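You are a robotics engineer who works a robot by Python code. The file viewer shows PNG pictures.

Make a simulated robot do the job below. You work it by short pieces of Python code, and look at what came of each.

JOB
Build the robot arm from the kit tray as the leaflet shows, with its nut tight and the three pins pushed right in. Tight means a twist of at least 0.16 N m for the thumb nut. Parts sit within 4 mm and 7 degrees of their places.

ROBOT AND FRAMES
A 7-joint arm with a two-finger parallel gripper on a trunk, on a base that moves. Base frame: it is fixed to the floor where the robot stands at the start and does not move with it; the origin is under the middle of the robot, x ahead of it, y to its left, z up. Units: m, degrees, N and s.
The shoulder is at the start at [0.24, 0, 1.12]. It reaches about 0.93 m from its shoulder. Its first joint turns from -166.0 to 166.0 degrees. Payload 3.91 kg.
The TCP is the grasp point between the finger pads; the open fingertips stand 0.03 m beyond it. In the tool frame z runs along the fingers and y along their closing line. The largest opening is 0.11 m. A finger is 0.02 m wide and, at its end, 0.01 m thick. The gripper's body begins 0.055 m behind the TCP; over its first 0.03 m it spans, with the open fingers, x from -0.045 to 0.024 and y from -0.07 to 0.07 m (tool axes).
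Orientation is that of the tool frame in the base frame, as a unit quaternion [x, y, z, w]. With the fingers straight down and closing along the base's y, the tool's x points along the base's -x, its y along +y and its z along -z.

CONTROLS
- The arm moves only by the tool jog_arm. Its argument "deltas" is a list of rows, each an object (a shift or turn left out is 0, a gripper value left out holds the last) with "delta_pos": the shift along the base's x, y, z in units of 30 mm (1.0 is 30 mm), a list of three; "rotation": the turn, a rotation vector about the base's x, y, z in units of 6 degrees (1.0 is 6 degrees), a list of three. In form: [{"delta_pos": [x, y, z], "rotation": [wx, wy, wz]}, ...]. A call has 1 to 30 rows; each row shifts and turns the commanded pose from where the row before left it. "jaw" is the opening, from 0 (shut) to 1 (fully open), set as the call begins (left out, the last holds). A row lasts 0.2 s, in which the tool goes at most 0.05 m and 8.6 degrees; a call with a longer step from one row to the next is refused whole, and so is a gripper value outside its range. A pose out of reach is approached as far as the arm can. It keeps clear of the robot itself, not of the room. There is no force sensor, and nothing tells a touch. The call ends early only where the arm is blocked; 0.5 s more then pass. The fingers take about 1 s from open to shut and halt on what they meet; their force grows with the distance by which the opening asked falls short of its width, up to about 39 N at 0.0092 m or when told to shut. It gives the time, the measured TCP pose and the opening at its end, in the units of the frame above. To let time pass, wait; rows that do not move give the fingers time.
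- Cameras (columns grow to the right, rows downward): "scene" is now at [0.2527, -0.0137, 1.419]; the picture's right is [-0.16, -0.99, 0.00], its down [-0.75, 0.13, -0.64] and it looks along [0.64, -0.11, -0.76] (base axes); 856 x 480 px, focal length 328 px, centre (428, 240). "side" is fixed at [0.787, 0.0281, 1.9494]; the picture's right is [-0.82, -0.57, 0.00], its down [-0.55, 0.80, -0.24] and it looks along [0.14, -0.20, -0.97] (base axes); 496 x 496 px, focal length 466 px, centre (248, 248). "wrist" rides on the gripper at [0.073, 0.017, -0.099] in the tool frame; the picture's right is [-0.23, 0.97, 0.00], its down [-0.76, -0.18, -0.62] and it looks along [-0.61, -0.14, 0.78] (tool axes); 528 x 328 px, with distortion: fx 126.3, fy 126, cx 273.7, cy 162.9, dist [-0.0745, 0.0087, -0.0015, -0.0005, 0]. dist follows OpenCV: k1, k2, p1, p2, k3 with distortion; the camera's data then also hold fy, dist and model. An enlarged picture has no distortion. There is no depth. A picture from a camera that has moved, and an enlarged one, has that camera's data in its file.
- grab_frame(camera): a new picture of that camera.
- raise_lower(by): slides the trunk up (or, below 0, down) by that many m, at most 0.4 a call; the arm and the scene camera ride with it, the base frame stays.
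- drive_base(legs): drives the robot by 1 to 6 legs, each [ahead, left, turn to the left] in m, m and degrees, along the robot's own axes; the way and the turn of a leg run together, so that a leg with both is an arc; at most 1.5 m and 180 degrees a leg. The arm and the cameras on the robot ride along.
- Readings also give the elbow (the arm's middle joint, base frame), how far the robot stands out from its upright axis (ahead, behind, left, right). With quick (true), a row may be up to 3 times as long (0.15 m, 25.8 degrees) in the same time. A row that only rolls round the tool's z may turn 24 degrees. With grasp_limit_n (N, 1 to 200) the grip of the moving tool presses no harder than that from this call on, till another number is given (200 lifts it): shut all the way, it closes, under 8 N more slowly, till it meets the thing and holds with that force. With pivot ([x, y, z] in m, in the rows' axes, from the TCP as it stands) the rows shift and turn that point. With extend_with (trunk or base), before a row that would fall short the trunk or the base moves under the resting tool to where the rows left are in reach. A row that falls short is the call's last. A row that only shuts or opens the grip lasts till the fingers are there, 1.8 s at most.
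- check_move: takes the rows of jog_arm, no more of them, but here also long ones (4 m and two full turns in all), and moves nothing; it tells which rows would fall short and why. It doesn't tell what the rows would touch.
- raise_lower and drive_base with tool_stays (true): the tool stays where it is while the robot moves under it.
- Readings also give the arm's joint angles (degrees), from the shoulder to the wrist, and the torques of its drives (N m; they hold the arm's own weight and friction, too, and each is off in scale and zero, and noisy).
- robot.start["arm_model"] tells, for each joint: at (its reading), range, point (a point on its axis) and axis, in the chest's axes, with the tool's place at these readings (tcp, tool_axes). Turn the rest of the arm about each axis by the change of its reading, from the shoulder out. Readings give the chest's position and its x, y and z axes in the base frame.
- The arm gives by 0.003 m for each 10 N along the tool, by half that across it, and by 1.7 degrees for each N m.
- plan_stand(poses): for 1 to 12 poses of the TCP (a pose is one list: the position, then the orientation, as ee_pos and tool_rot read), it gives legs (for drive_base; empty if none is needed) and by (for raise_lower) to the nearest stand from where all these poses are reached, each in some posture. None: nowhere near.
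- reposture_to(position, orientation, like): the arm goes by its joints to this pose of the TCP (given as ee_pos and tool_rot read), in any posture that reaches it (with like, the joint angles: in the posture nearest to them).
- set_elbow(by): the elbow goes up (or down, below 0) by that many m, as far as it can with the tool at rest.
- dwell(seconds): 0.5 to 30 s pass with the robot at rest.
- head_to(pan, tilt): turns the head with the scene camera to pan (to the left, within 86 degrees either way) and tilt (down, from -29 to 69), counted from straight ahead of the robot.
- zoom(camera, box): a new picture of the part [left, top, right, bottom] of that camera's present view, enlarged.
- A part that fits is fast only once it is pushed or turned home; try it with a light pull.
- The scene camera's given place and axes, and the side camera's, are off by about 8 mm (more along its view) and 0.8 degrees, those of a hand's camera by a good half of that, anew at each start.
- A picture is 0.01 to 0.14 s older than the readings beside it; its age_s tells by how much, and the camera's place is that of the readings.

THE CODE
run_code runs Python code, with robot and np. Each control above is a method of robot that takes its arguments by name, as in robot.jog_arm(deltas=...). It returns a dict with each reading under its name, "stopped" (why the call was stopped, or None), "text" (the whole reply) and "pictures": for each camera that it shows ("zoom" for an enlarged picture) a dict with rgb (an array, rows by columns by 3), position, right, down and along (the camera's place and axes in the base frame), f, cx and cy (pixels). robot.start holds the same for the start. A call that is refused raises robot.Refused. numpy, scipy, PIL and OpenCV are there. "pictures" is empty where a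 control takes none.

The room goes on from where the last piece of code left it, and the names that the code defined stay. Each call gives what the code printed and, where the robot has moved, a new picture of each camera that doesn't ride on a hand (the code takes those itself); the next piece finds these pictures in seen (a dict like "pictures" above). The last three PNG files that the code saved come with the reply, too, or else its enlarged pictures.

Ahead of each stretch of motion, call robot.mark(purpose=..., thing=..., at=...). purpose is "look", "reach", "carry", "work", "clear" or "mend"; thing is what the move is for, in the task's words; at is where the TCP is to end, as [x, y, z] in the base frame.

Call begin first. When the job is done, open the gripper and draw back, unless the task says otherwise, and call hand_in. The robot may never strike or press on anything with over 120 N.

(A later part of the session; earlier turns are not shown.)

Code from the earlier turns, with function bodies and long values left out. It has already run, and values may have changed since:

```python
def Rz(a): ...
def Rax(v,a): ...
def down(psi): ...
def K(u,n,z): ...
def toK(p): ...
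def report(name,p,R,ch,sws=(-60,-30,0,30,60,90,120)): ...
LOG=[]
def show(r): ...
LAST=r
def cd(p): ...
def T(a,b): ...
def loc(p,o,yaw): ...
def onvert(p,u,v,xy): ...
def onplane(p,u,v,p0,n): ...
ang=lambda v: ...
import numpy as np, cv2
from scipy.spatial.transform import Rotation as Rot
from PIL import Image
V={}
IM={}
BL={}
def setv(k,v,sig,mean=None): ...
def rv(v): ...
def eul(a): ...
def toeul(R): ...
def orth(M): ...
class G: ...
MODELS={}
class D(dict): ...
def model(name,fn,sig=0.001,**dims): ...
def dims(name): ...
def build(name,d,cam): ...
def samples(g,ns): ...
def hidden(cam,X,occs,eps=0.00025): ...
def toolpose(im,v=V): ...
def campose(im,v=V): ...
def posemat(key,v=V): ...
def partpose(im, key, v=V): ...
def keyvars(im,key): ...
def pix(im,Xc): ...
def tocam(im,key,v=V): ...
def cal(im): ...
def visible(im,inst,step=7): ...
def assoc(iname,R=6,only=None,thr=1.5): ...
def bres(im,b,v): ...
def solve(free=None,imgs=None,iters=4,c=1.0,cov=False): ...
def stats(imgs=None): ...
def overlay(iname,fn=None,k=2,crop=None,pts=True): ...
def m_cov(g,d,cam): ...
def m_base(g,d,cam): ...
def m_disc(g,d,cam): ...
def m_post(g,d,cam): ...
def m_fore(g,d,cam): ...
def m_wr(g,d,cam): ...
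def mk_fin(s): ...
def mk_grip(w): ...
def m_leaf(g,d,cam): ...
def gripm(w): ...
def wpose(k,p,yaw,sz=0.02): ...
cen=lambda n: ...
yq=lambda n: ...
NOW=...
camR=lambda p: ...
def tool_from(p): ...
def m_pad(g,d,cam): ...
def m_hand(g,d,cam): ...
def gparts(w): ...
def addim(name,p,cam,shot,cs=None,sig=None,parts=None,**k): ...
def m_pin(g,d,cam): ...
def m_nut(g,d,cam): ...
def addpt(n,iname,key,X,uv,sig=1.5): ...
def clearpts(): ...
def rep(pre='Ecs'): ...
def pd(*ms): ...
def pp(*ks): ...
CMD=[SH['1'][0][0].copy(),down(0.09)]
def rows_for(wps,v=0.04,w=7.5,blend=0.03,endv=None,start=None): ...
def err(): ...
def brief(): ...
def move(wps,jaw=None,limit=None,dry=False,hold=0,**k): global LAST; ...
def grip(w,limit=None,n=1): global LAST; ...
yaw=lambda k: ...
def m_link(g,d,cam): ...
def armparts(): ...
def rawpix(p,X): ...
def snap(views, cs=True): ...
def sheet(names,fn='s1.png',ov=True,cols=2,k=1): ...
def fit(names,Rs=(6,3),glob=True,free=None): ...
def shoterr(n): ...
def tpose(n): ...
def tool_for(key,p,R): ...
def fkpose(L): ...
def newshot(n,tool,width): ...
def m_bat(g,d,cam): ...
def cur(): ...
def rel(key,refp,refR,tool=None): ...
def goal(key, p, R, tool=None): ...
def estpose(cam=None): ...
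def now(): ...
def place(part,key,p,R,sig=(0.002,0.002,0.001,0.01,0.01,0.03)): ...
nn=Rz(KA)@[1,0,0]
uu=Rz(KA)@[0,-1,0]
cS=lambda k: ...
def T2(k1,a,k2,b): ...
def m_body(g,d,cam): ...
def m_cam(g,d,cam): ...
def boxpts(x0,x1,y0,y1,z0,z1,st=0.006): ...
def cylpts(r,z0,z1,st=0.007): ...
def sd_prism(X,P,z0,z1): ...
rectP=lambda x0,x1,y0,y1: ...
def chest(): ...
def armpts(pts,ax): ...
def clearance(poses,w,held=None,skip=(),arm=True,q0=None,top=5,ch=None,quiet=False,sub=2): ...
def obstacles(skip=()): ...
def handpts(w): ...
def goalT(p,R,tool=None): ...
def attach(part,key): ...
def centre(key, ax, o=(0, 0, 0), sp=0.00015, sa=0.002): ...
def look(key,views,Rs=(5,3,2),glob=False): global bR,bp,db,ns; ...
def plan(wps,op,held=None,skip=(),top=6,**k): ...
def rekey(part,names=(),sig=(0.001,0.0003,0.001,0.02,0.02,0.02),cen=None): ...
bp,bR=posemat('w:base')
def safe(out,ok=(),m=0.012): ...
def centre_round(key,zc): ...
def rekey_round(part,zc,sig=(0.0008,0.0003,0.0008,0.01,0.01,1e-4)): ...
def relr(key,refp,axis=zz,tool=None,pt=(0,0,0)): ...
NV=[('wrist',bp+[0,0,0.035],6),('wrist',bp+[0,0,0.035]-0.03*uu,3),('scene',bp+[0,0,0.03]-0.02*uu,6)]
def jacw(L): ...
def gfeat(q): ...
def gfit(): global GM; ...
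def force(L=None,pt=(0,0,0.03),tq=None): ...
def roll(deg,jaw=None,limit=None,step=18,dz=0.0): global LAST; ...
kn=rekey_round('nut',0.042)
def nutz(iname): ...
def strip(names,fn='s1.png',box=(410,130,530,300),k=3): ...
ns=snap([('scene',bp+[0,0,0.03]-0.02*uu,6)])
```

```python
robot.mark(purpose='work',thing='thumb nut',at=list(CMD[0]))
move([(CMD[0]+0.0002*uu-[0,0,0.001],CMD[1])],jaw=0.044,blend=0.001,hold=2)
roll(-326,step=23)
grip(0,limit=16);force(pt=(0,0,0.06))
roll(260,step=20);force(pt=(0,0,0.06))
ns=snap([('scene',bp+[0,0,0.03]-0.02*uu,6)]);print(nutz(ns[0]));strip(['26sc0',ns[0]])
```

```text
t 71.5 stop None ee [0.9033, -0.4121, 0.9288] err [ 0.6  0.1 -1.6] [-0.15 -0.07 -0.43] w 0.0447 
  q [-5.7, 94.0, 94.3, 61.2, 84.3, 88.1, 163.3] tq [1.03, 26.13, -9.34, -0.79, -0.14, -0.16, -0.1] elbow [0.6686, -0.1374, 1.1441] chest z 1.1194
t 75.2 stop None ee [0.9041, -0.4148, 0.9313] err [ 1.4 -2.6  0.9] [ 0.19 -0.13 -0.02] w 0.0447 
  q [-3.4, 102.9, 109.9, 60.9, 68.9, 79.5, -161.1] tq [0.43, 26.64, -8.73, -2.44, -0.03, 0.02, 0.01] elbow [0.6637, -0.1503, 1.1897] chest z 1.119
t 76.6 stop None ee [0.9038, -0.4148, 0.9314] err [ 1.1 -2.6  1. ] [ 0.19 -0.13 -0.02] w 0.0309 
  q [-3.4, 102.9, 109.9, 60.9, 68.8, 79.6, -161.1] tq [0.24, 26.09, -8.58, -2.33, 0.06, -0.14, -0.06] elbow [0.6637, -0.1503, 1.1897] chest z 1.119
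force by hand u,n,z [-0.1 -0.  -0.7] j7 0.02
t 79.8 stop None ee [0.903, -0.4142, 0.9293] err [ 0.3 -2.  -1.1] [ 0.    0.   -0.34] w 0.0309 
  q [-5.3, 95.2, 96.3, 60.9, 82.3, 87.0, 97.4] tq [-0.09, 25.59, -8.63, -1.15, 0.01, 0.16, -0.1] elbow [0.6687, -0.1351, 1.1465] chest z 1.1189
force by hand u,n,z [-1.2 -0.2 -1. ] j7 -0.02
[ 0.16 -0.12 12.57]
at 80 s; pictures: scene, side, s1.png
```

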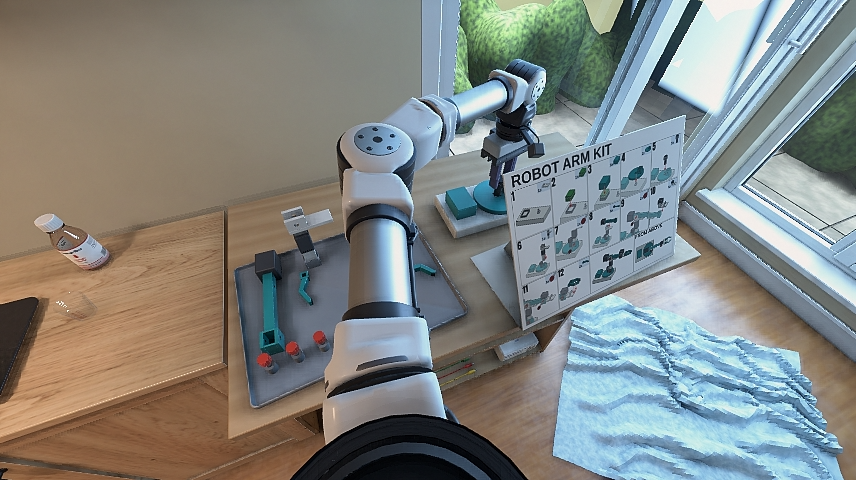

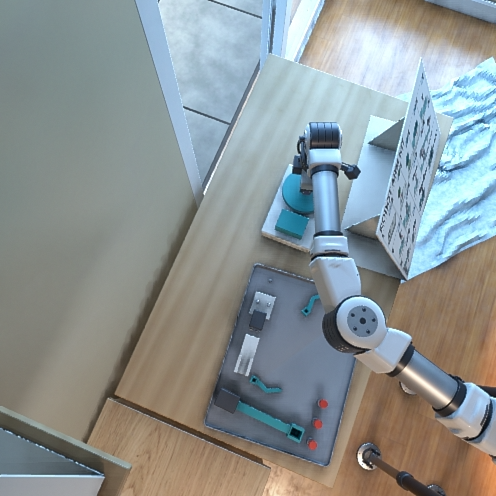

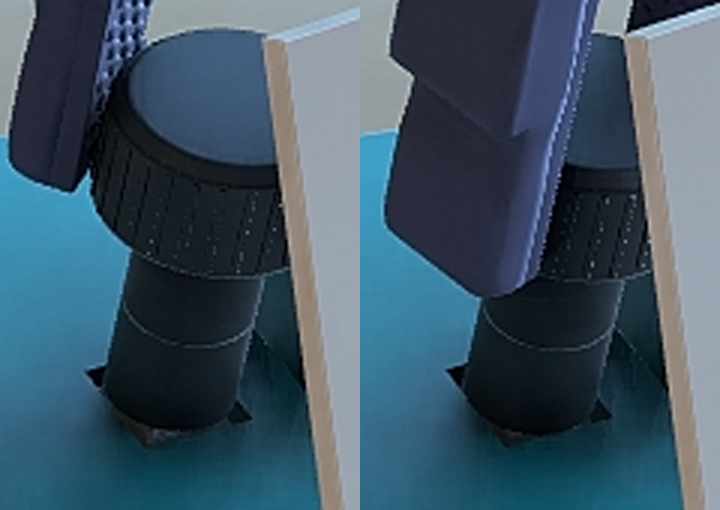

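```python
robot.mark(purpose='work',thing='thumb nut',at=list(CMD[0]))
roll(66,step=17);force(pt=(0,0,0.06))
ns=snap([('scene',bp+[0,0,0.03]-0.02*uu,6)]);print(nutz(ns[0]));strip(['26sc0',ns[0]])
print('j7 free readings',[L['joint torques'][6] for p_,R_,L in LOG])
```

```text
t 81.2 stop None ee [0.9029, -0.4146, 0.9291] err [ 0.2 -2.4 -1.3] [-0.04 -0.11 -0.17] w 0.0309 
  q [-5.5, 94.2, 94.6, 61.1, 84.1, 87.9, 163.1] tq [-1.15, 25.08, -8.73, -1.43, 0.1, 0.42, -0.03] elbow [0.6681, -0.1358, 1.1428] chest z 1.119
force by hand u,n,z [-2.3 -0.3 -1.2] j7 0.05
[ 0.15 -0.12 12.32]
j7 free readings [-0.13, -0.1, -0.05, 0.01, -0.05, -0.08, -0.02, -0.05, -0.04, -0.1, -0.1, -0.15, -0.17, -0.02, -0.1, 0.0, -0.11, -0.08, -0.12, -0.04, -0.07, -0.07, -0.09, -0.02, -0.06, 0.01, -0.05, -0.11, -0.02, -0.12, -0.01, -0.06, -0.05, -0.06, 0.02, -0.12, -0.02, -0.1, 0.01, -0.06, -0.1, -0.03]
at 81 s; pictures: scene, side, s1.png
```

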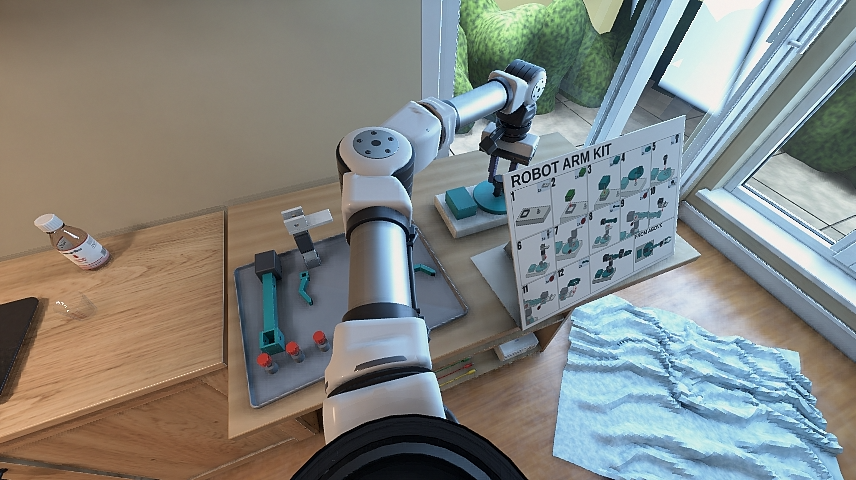

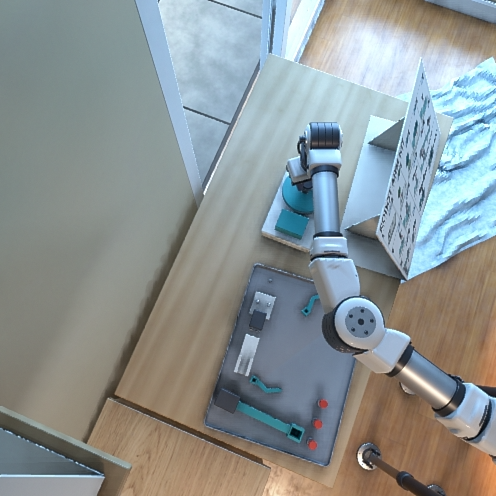

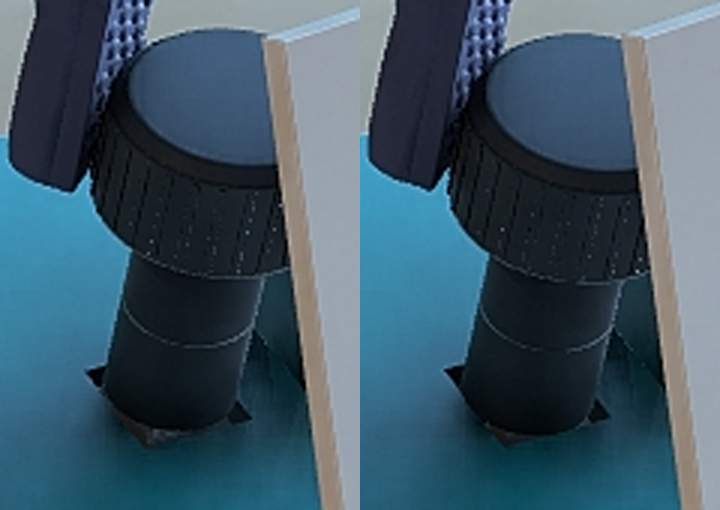

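```python
robot.mark(purpose='work',thing='thumb nut',at=list(CMD[0]))
move([(CMD[0]+0.0001*uu-[0,0,0.0006],CMD[1])],jaw=0.044,blend=0.001,hold=2)
roll(-310,step=23)
grip(0,limit=16);force(pt=(0,0,0.06))
turned=0
for a in(90,35,35,30,30):
    roll(a,step=15);turned+=a;force(pt=(0,0,0.06));print('turned',turned)
    if LAST['joint torques'][6]+0.065>0.14: break
ns=snap([('scene',bp+[0,0,0.03]-0.02*uu,6),('wrist',bp+[0,0,0.045],6)]);print(nutz(ns[0]));strip(['26sc0',ns[0]]);sheet(ns[1:],'s2.png',ov=False,k=2)
```

```text
t 82.3 stop None ee [0.9033, -0.4124, 0.9285] err [ 0.6 -0.1 -1.3] [-0.15 -0.07 -0.28] w 0.0438 
  q [-5.7, 94.2, 94.6, 61.5, 84.1, 87.9, 163.0] tq [1.13, 26.34, -8.99, -1.22, -0.08, -0.08, -0.1] elbow [0.6665, -0.1364, 1.1428] chest z 1.119
t 85.7 stop None ee [0.9041, -0.4126, 0.9285] err [ 1.4 -0.3 -1.3] [ 0.   -0.16 -0.38] w 0.0438 
  q [-4.2, 101.4, 107.3, 61.2, 71.6, 80.6, -145.5] tq [0.95, 25.93, -8.82, -2.59, -0.08, -0.04, -0.02] elbow [0.6651, -0.1446, 1.1801] chest z 1.119
t 87.1 stop None ee [0.9036, -0.4125, 0.9287] err [ 0.9 -0.2 -1.1] [ 0.   -0.16 -0.38] w 0.0309 
  q [-4.3, 101.4, 107.3, 61.4, 71.6, 80.6, -145.5] tq [0.58, 25.92, -8.35, -2.53, -0.01, -0.14, -0.09] elbow [0.6651, -0.1441, 1.1781] chest z 1.119
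force by hand u,n,z [-0.  -0.1 -0.8] j7 -0.01
t 89.0 stop None ee [0.9032, -0.413, 0.9276] err [ 0.5 -0.7 -2.2] [-0.11 -0.    0.41] w 0.0309 
  q [-4.8, 98.3, 101.9, 60.9, 76.8, 83.7, -56.6] tq [0.82, 27.8, -9.7, -1.87, 0.0, -0.13, 0.22] elbow [0.6696, -0.14, 1.163] chest z 1.1189
force by hand u,n,z [-0.2 -0.2  2.2] j7 0.30
turned 90
[ 0.18 -0.14 12.03]
at 89 s; pictures: scene, side, s1.png, s2.png
```

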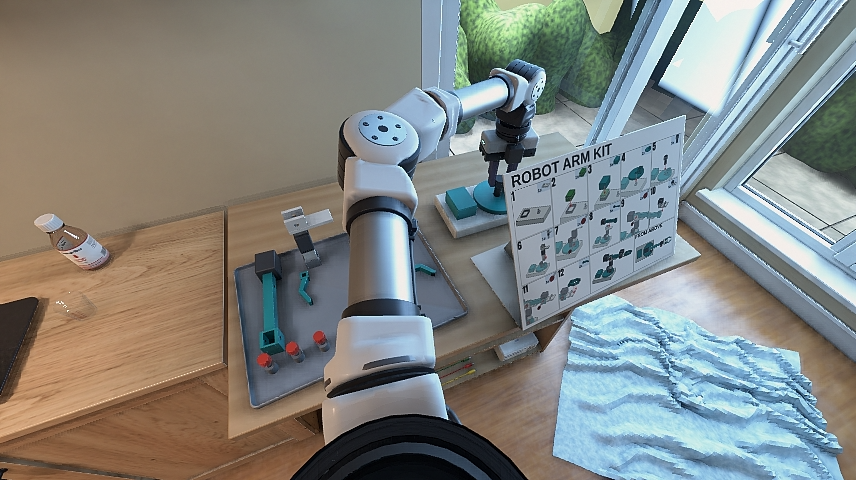

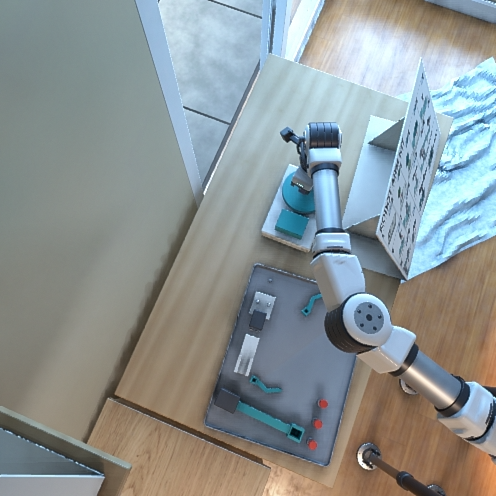

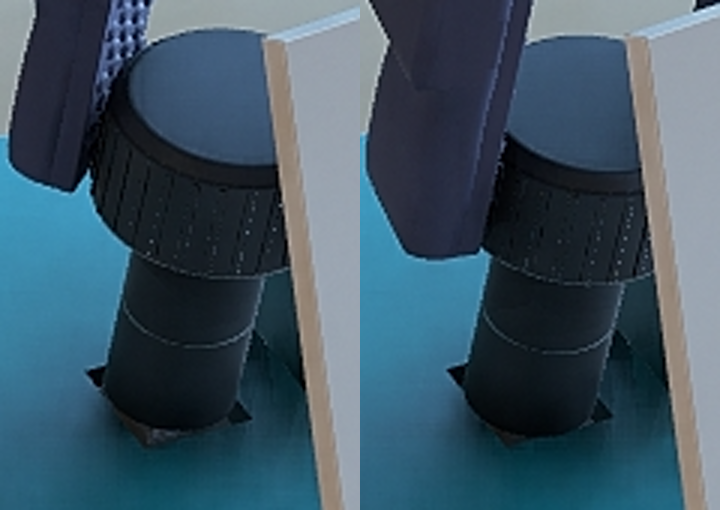

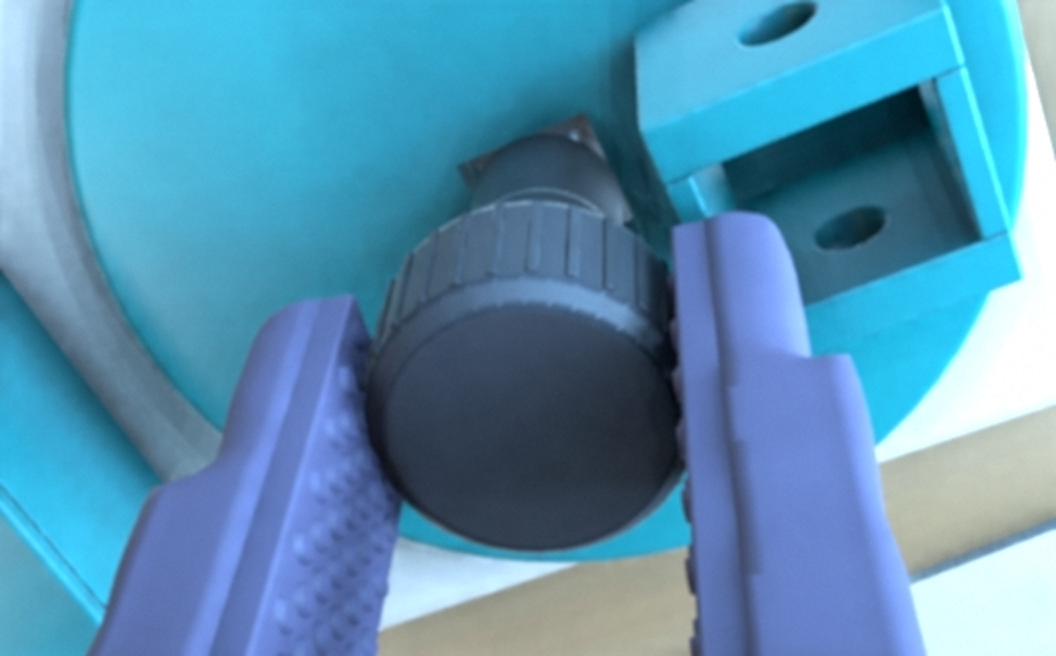

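```python
tq=[LAST['joint torques'][6]]
for i in range(4):
    r=robot.dwell(seconds=0.5);tq.append(r['joint torques'][6])
LAST=r;brief();print(tq,'net',np.mean(tq)+0.065)
```

```text
t 91.0 stop None ee [0.9031, -0.413, 0.9276] err [ 0.4 -0.7 -2.2] [-0.11 -0.    0.06] w 0.0309 
  q [-4.9, 98.4, 101.9, 61.1, 76.8, 83.7, -56.5] tq [0.83, 27.1, -9.32, -1.75, -0.41, 0.4, 0.07] elbow [0.6664, -0.14, 1.1667] chest z 1.1189
[0.22, 0.13, 0.11, 0.13, 0.07] net 0.19699999999999998
at 91 s; pictures: scene, side
```

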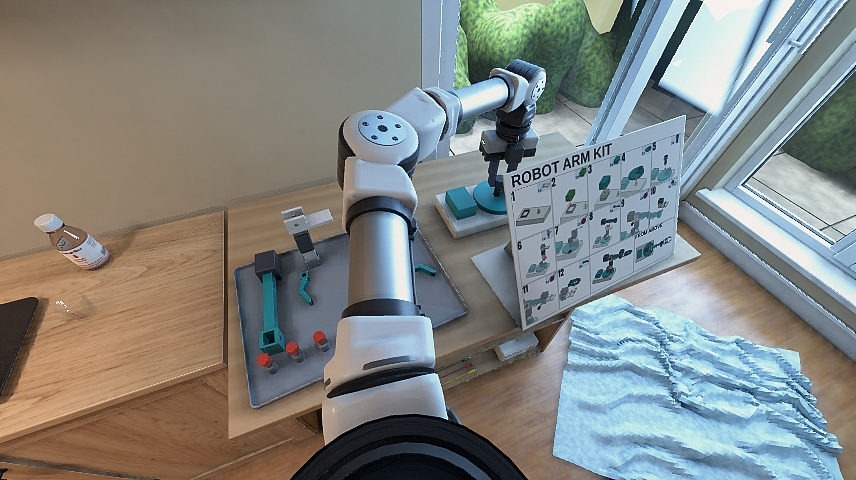

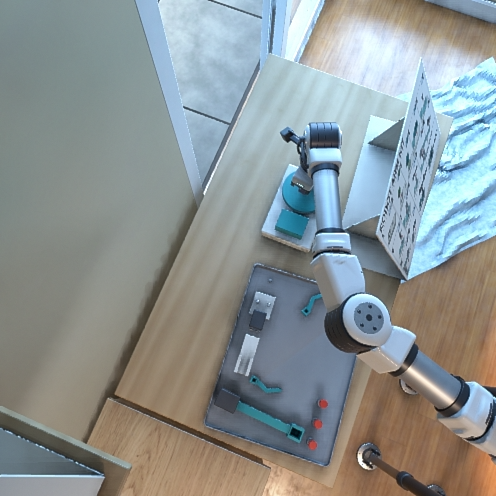

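```python
robot.mark(purpose='work',thing='thumb nut',at=list(CMD[0]))
n0=ns
roll(10,step=5);force(pt=(0,0,0.06))
ns=snap([('scene',bp+[0,0,0.03]-0.02*uu,6),('wrist',bp+[0,0,0.045],6)]);print(nutz(ns[0]))
strip([n0[0],ns[0]],k=5,box=(420,140,520,290));strip([n0[1],ns[1]],'s2.png',box=(150,40,400,240),k=3)
```

```text
t 91.9 stop None ee [0.9031, -0.4131, 0.9277] err [ 0.4 -0.8 -2.1] [-0.23  0.02  0.09] w 0.0307 
  q [-4.8, 98.0, 101.4, 60.8, 77.3, 84.1, -46.5] tq [1.48, 25.5, -9.53, -1.85, 0.11, -0.12, 0.19] elbow [0.6678, -0.1407, 1.1632] chest z 1.119
force by hand u,n,z [-0.1  0.1 -0.7] j7 0.27
[ 0.18 -0.14 12.09]
at 92 s; pictures: scene, side, s1.png, s2.png
```

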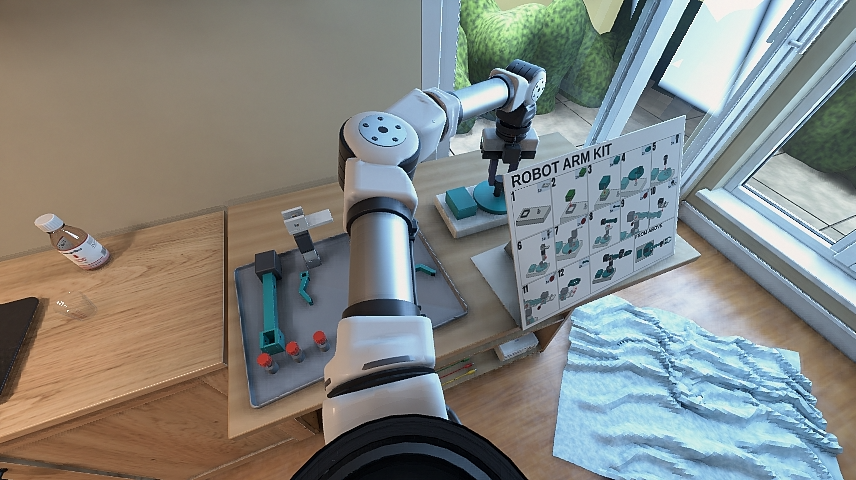

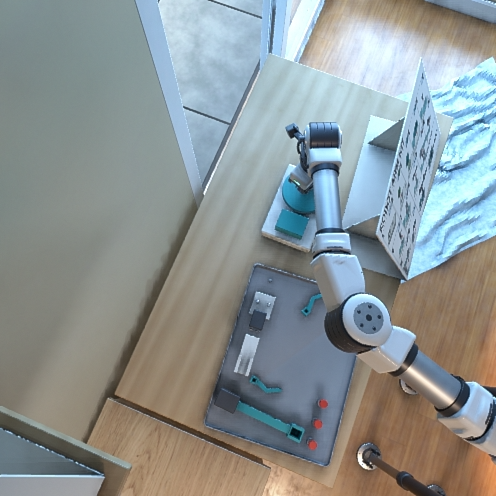

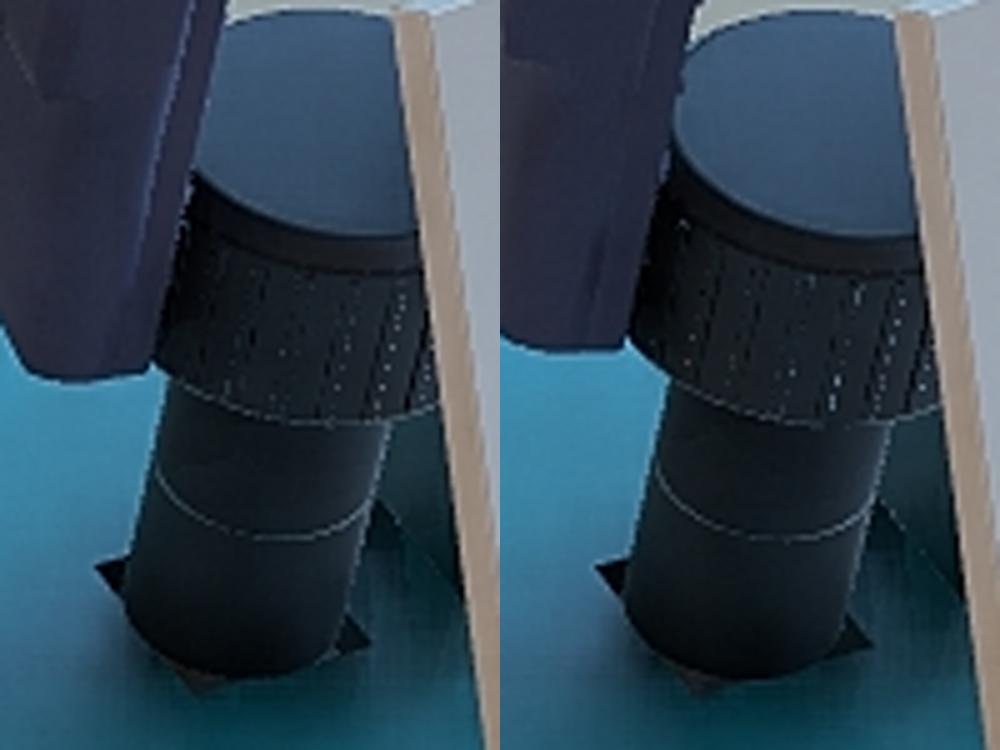

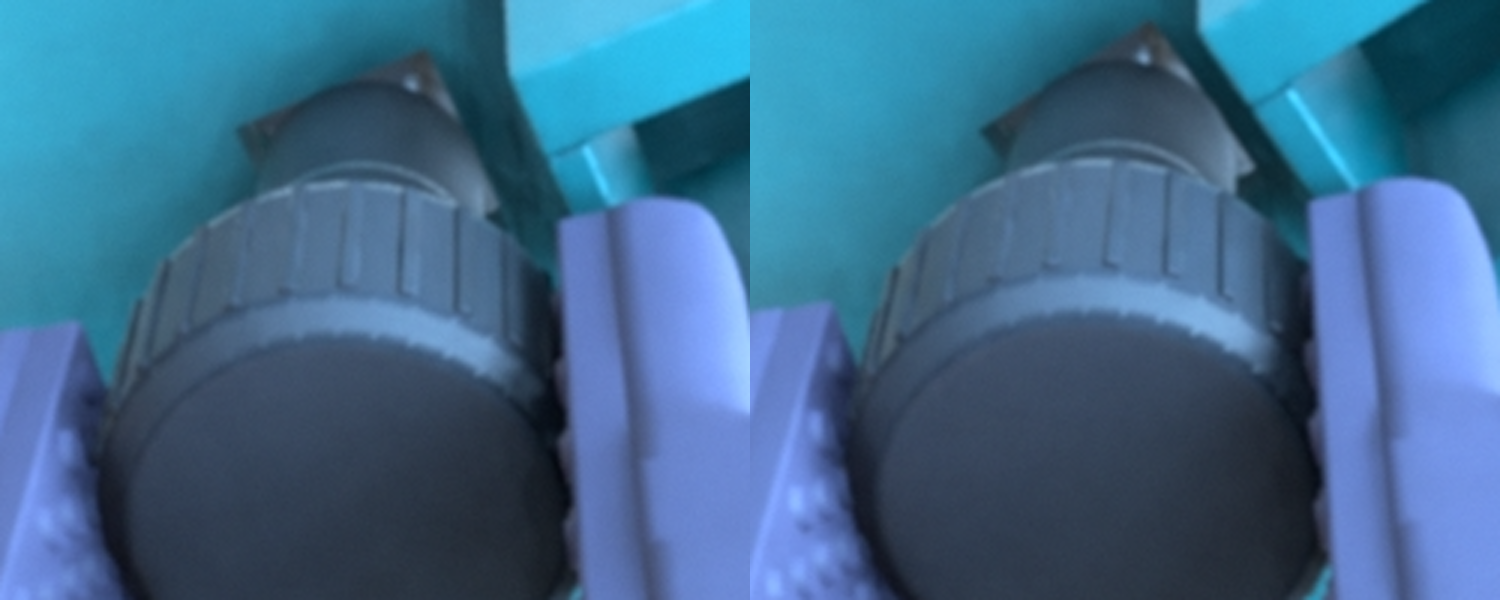

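```python
robot.mark(purpose='clear',thing='thumb nut',at=list(CMD[0]+[0,0,0.03]))
grip(0.05);setv('w:nut2',[*(bp+[0,0,0.012]),0,0,0],[0.0005,0.0005,0.001,1e-4,1e-4,1e-4]);NOW['nut']=('nut','w:nut2')
off=np.array([0.0012,-0.0008,-0.0005])
pP,pR=posemat('w:post');dP=dims('post');Rp=down(yaw('w:post')+360);gp=pP+[0,0,dP.h-0.052+0.03];hov=pP+[0,0,dP.h+0.008+0.03]-off
wp=[(CMD[0]+[0,0,0.045],down(176)),(K(-0.2,-0.01,1.03),down(230)),(hov+[0,0,0.018]+0.03*uu,down(283)),(hov,Rp)]
kw=dict(v=[0.03,0.045,0.045,0.02],blend=0.02)
out,_=plan(wp,0.05,**kw);safe(out,[('finger','disc'),('finger','nut'),('finger','post')])
robot.mark(purpose='reach',thing='post',at=list(hov))
move(wp,**kw)
ns=snap([('wrist',pP+[0,0,0.11],4),('wrist',V['w:fore'][:3],3),('scene',pP+[0,0,0.12],6),('scene',bp+[0,0,0.02]-0.02*uu,6),('side',bp+[0,0,0.03],6)])
cv=fit(ns,(6,3,2));shoterr(cur());pp('w:post','w:base','w:disc2','w:nut2');pd('disc','post');sheet([ns[0],ns[1],ns[2],ns[4]])
```

```text
t 92.7 stop None ee [0.9031, -0.4133, 0.9277] err [ 0.4 -1.  -2.1] [-0.11  0.01 -0.38] w 0.0498 
  q [-4.8, 98.0, 101.4, 60.8, 77.3, 84.1, -46.0] tq [0.82, 25.39, -9.37, -1.58, -0.01, -0.1, -0.06] elbow [0.6678, -0.1407, 1.1632] chest z 1.119
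19 rows
every row is in reach
clear: finger-disc 5.6 @0 | finger-nut 8.6 @1 | finger-post 12.2 @19 | finger-base 30.9 @0 | finger-cov 38.8 @0 | forearm-leaflet 62.1 @0 | joint margin 5 q [ -69.  119.  100.  100.   63.   76. -132.]
t 96.8 stop None ee [0.7892, 0.0247, 1.012] err [ 3.  -2.4 -1.1] [-0.23 -0.12 -0.19] w 0.0498 
  q [-70.0, 107.9, 90.6, 100.1, 72.4, 86.1, -136.3] tq [1.01, 18.23, -10.3, -2.51, 0.01, -0.18, -0.12] elbow [0.4573, 0.1698, 1.2291] chest z 1.1184
31wr0 | post 172 0.33 | wr 58 0.33 | fA 76 0.36 | padP 12 1.55 | padM 38 0.85
31wr1 | post 22 0.58 | fore 130 0.31 | fA 65 0.47 | pin1 21 0.26 | pin2 24 0.18
31sc2 | post 257 0.22 | fore 40 0.13 | wr 66 0.33 | padP 4 0.62 | padM 18 1.58
31sc3 | cov 156 0.30 | disc 77 0.52 | base 58 0.31 | nut 66 0.29
31si4 | cov 76 0.43 | disc 211 1.09 | base 65 0.63 | nut 69 0.45
shot 31 tool-cmd [ 3.12 -1.67 -1.05] [-0.17 -0.08 -0.21] camread-cmd [ 3.63 -1.87 -0.65] [-0.2  -0.14 -0.12] ee-cmd [ 2.96 -2.41 -1.13]
w:post [0.7875 0.0263 0.8244] [ -0.  -0. -73.]
w:base [ 0.9043 -0.4127  0.8527] [ -0.    -0.   -77.19]
w:disc2 [ 0.9046 -0.4131  0.8526] [ -0.05   0.21 -77.08]
w:nut2 [ 0.9038 -0.413   0.8652] [ 0. -0.  0.]
disc s=8.34 t=11.74 x=33.02 a=15.22 b=15.35 h=41.54 ia=12.24 ib=9.21 hz=28.77 hr=3.94 R=57.88
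post a=18.03 b=15.36 ib=9.28 h=150.26 z1=123.98 z0=117.20 L=64.00 hz=136.72 hr=4.14 sa=13.93 sb=14.59 s0=54.80 s1=102.11 pa=11.98 pb=8.98
at 97 s; pictures: scene, side, s1.png
```

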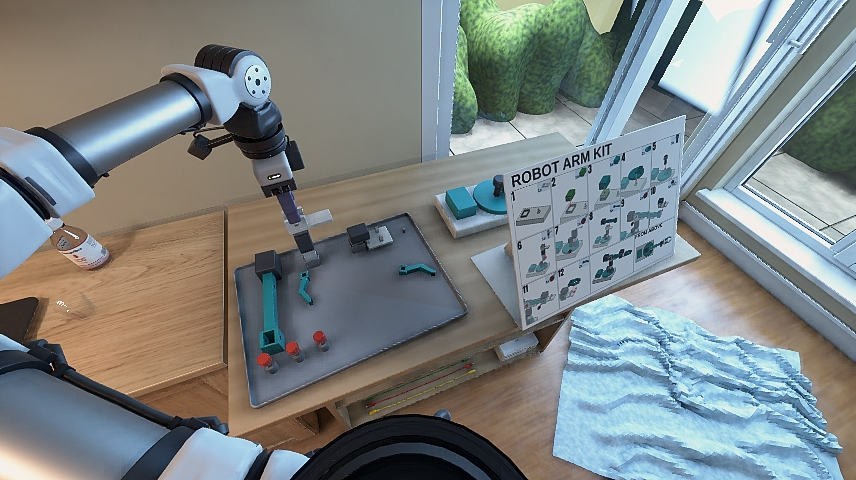

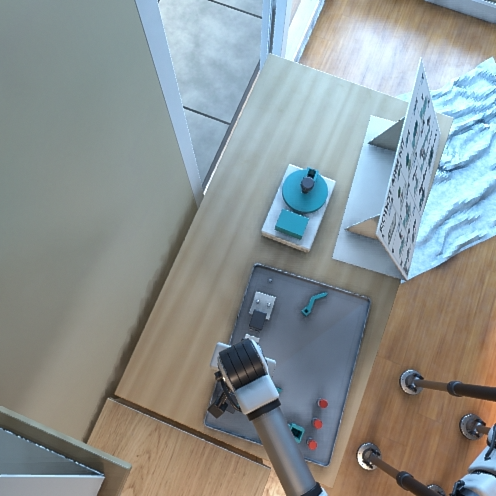

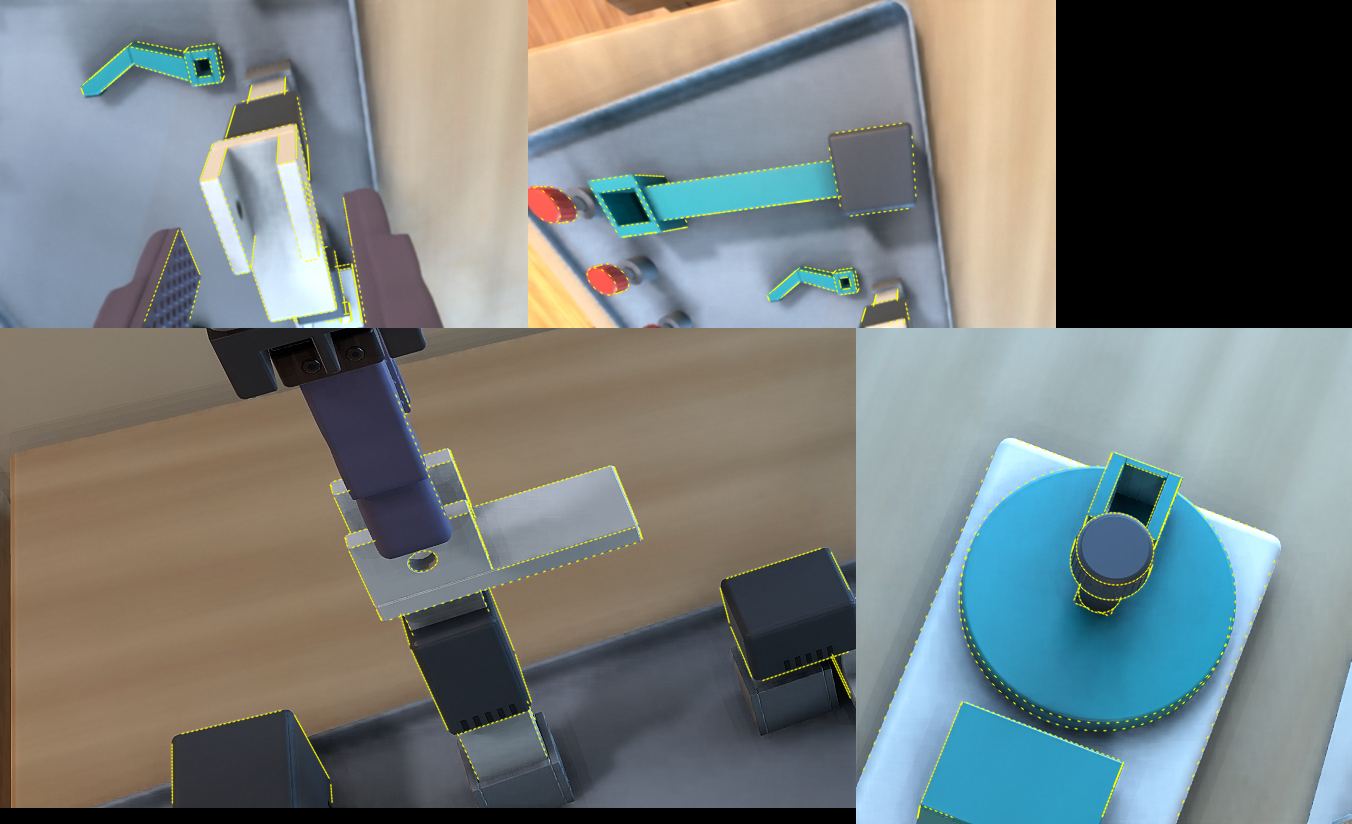

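```python
place('disc','w:disc3',*posemat('w:disc2'),sig=(0.001,0.001,0.0005,0.003,0.003,0.03))
for k in IM:
    if k[:2] in('29','30','31'): IM[k]['parts']['disc']=NOW['disc']
fit(ns[3:]+['30wr1','29wr1','30sc0'][2:],(5,3,2));pp('w:disc2','w:disc3')
pP,pR=posemat('w:post');dP=dims('post');Rp=down(yaw('w:post')+360);gp=pP+[0,0,dP.h-0.052+0.03]
g=goalT(gp,Rp);g=(g[0]+[0.0008,-0.0004,0],g[1]);out,_=plan([g],0.05,v=0.02,blend=0.02)
robot.mark(purpose='reach',thing='post',at=list(g[0]))
move([g],v=0.02,blend=0.02)
look(None,[('wrist',pP+[0,0,0.11],3.5),('wrist',V['w:fore'][:3],3),('scene',pP+[0,0,0.11],6)],Rs=(8,4,2))
tp,tR=tpose(cur());print('tool-goal in tool axes',(tR.T@(tp-gp)*1000).round(2),np.degrees(Rot.from_matrix(Rp.T@tR).as_rotvec()).round(2))
```

```text
31sc3 | cov 156 0.30 | disc 78 0.60 | base 58 0.36 | nut 67 0.28
31si4 | cov 76 0.44 | disc 206 0.51 | base 64 0.64 | nut 68 0.44
30sc0 | cov 153 0.33 | disc 71 0.72 | base 51 0.50 | nut 38 0.35 | padP 11 0.48 | padM 25 0.23
w:disc2 [ 0.9046 -0.4132  0.8525] [ -0.09   0.2  -77.03]
w:disc3 [ 0.9042 -0.4132  0.8527] [ -0.07   0.2  -77.4 ]
5 rows
every row is in reach
clear: finger-post 7.7 @5 | rail-post 34.0 @5 | bump-post 37.0 @5 | finger-fore 76.1 @5 | finger-wr 91.1 @5 | joint margin 16 q [ -70.  104.   96.  102.   77.   82. -138.]
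t 98.2 stop None ee [0.7871, 0.0282, 0.9528] err [ 1.9  0.6 -0.9] [-0.11  0.01 -0.22] w 0.0498 
  q [-69.8, 103.4, 95.2, 101.9, 77.8, 82.5, -137.5] tq [0.51, 19.06, -10.51, -1.59, 0.06, -0.16, -0.04] elbow [0.4614, 0.1787, 1.1976] chest z 1.1183
32wr0 | post 142 0.59 | wr 27 0.53 | fA 87 0.40 | fB 7 0.12 | padP 19 1.51 | padM 36 0.79
32wr1 | post 5 0.36 | fore 130 0.30 | fA 69 0.48 | pin2 22 0.23
32sc2 | post 151 0.24 | fore 46 0.19 | wr 80 0.32 | padM 17 1.30
shot 32 tool-cmd [2.44 1.31 0.06] [-0.06  0.22 -0.35] camread-cmd [2.17 0.79 0.06] [-0.08  0.09 -0.3 ] ee-cmd [ 1.91  0.64 -0.92]
tool-goal in tool axes [ 2.46  0.86 -1.12] [0.26 0.19 0.13]
at 98 s; pictures: scene, side, 321_zoom.png, 322_zoom.png, 324_zoom.png
```

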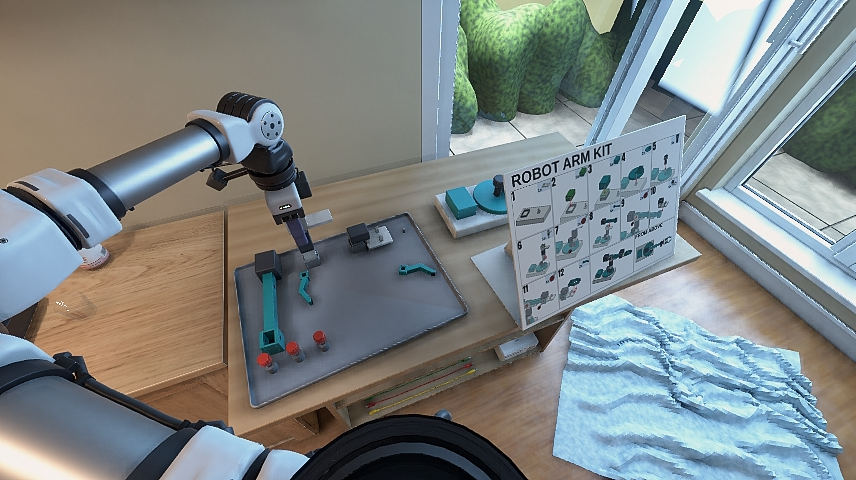

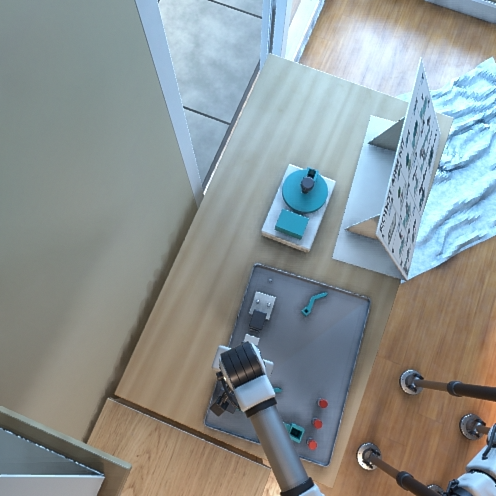

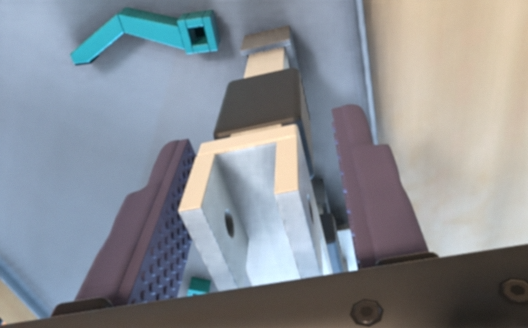

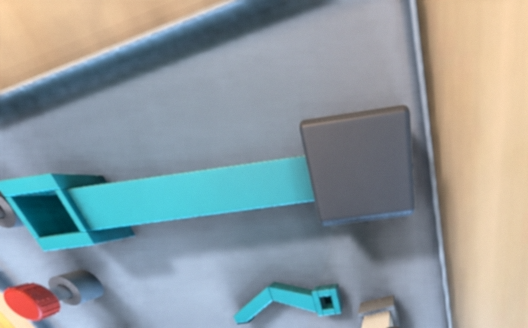

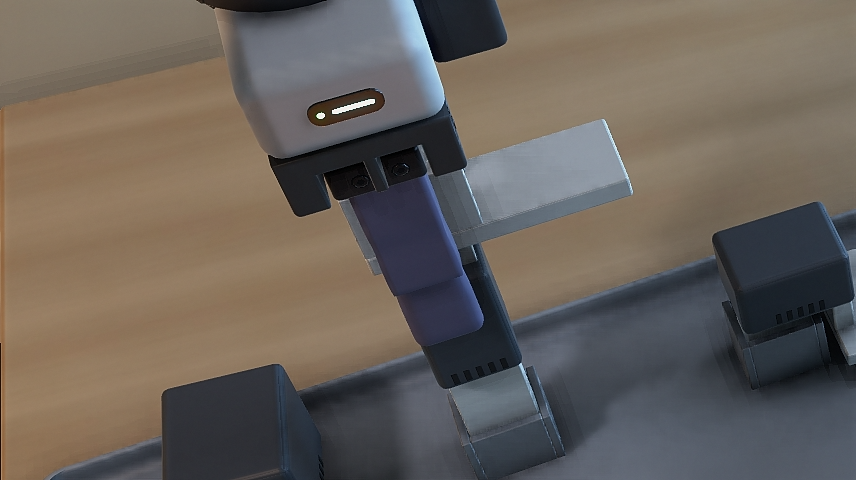

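```python
grip(0,limit=30)
attach('post','t:post');centre('t:post',(0,1,0),(0,0,0.135));force(pt=(0,0,0))
def m_post2(g,d,cam):
    m_post(g,d,cam);g.box(-d.pa,d.pa,-d.pb,d.pb,0.004,0.022,top=0,bot=0);g.occ(-0.01,0.01,-0.007,0.007,0,0.004)
MODELS['post2']=(m_post2,MODELS['post'][1]);setv('d:post2',V['d:post'].copy(),0.0002);NOW['post']=('post2','t:post')
dp,dR=posemat('w:disc3');dd=dims('disc');dR=Rz(yaw('w:disc3'));sock=dp+dR@[dd.x,0,dd.t]
tg=tool_for('t:post',sock+[0,0,0.0298+0.007],dR);tg=(tg[0]-off,down(yaw('w:disc3')));print(tg[0])
wp=[(CMD[0]+[0,0,0.035],CMD[1]),(CMD[0]+[0,0,0.1]+0.015*uu,CMD[1]),(tg[0]+[0,0,0.045]-0.04*uu,tg[1]),(tg[0]+[0,0,0.03],tg[1]),tg]
kw=dict(v=[0.015,0.035,0.042,0.03,0.01],blend=0.02)
out,_=plan(wp,0.031,held='post',top=8,**kw)
```

```text
t 99.3 stop None ee [0.787, 0.0282, 0.9528] err [ 1.8  0.6 -0.9] [-0.11  0.01 -0.22] w 0.0309 
  q [-69.8, 103.5, 95.2, 101.9, 77.8, 82.5, -137.5] tq [1.23, 19.98, -10.71, -1.77, -0.08, -0.05, -0.05] elbow [0.4607, 0.1813, 1.1982] chest z 1.1183
t:post [-0.0031 -0.0004  0.1297] [-179.7805    0.2427  179.875 ]
force by hand u,n,z [ 0.2 -0.7  1.3] j7 0.03
[ 0.9105 -0.4419  1.0314]
21 rows
every row is in reach
clear: held-tray -0.6 @0 | held-nut 4.5 @20 | held-table 4.5 @0 | held-disc 7.5 @21 | held-fA 14.7 @0 | held-base 31.2 @21 | held-wr 46.8 @6.5 | held-fore 54.4 @0 | joint margin 11 q [   3.  105.   99.   48.   73.   93. -153.]
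at 99 s; pictures: scene, side
```

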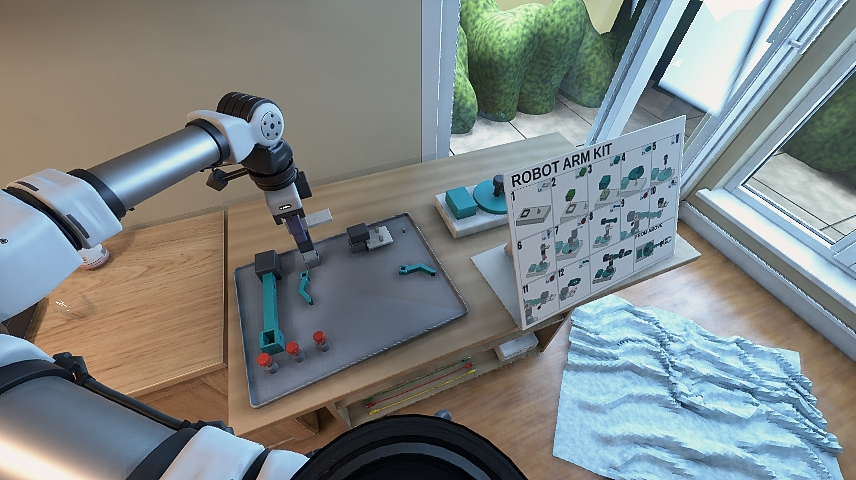

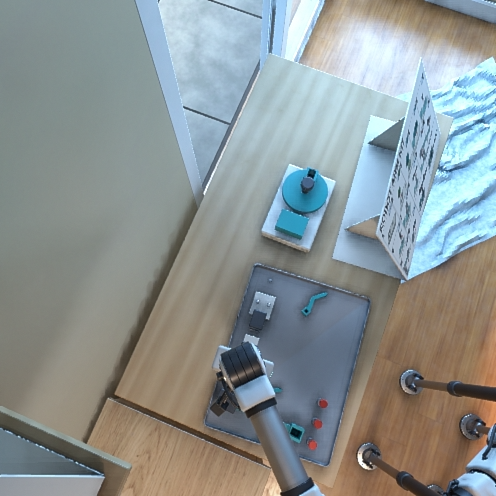

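```python
robot.mark(purpose='carry',thing='post',at=list(tg[0]))
move(wp[:2],v=[0.015,0.03],blend=0.02)
kp=rekey('post',sig=(0.002,0.001,0.002,0.02,0.02,0.02),cen=((0,1,0),(0,0,0.135)))
tip=CMD[0]-[0,0,0.13]
look(kp,[('wrist',tip+[0,0,0.06],4),('scene',tip+[0,0,0.03],6),('scene',tip+[0,0,0.1],6),('scene',V['w:fore'][:3]+[-0.03,0,0.02],6)],Rs=(8,5,3,2));sheet([ns[0],ns[2]]);overlay(ns[1],'s2.png',k=3,crop=(290,130,590,400))
```

```text
t 100.9 stop None ee [0.791, 0.0106, 1.0512] err [ 2.5 -2.3 -2.5] [-0.11  0.01 -0.22] w 0.0309 
  q [-68.4, 110.7, 87.5, 98.4, 69.2, 89.6, -137.1] tq [0.41, 18.52, -9.98, -2.94, -0.01, -0.16, 0.01] elbow [0.4641, 0.1642, 1.2456] chest z 1.1183
33wr0 | post 113 0.50 | fA 47 0.35 | padP 20 1.14 | padM 5 1.07
33sc1 | post 133 0.42 | fore 31 0.10 | wr 97 0.33 | padM 11 1.03
33sc2 | post 207 0.36 | wr 16 0.32 | padM 17 0.60
33sc3 | fore 214 0.38 | fA 130 0.24 | pin3 27 0.25
shot 33 tool-cmd [ 3.28 -2.19 -2.65] [ 0.05  0.11 -0.34] camread-cmd [ 3.69 -2.16 -2.19] [-0.04  0.07 -0.34] ee-cmd [ 2.47 -2.34 -2.52]
t:post.1 [-0.003  -0.0003  0.129 ] [-180.1     0.3   179.99]
at 101 s; pictures: scene, side, s1.png, s2.png
```

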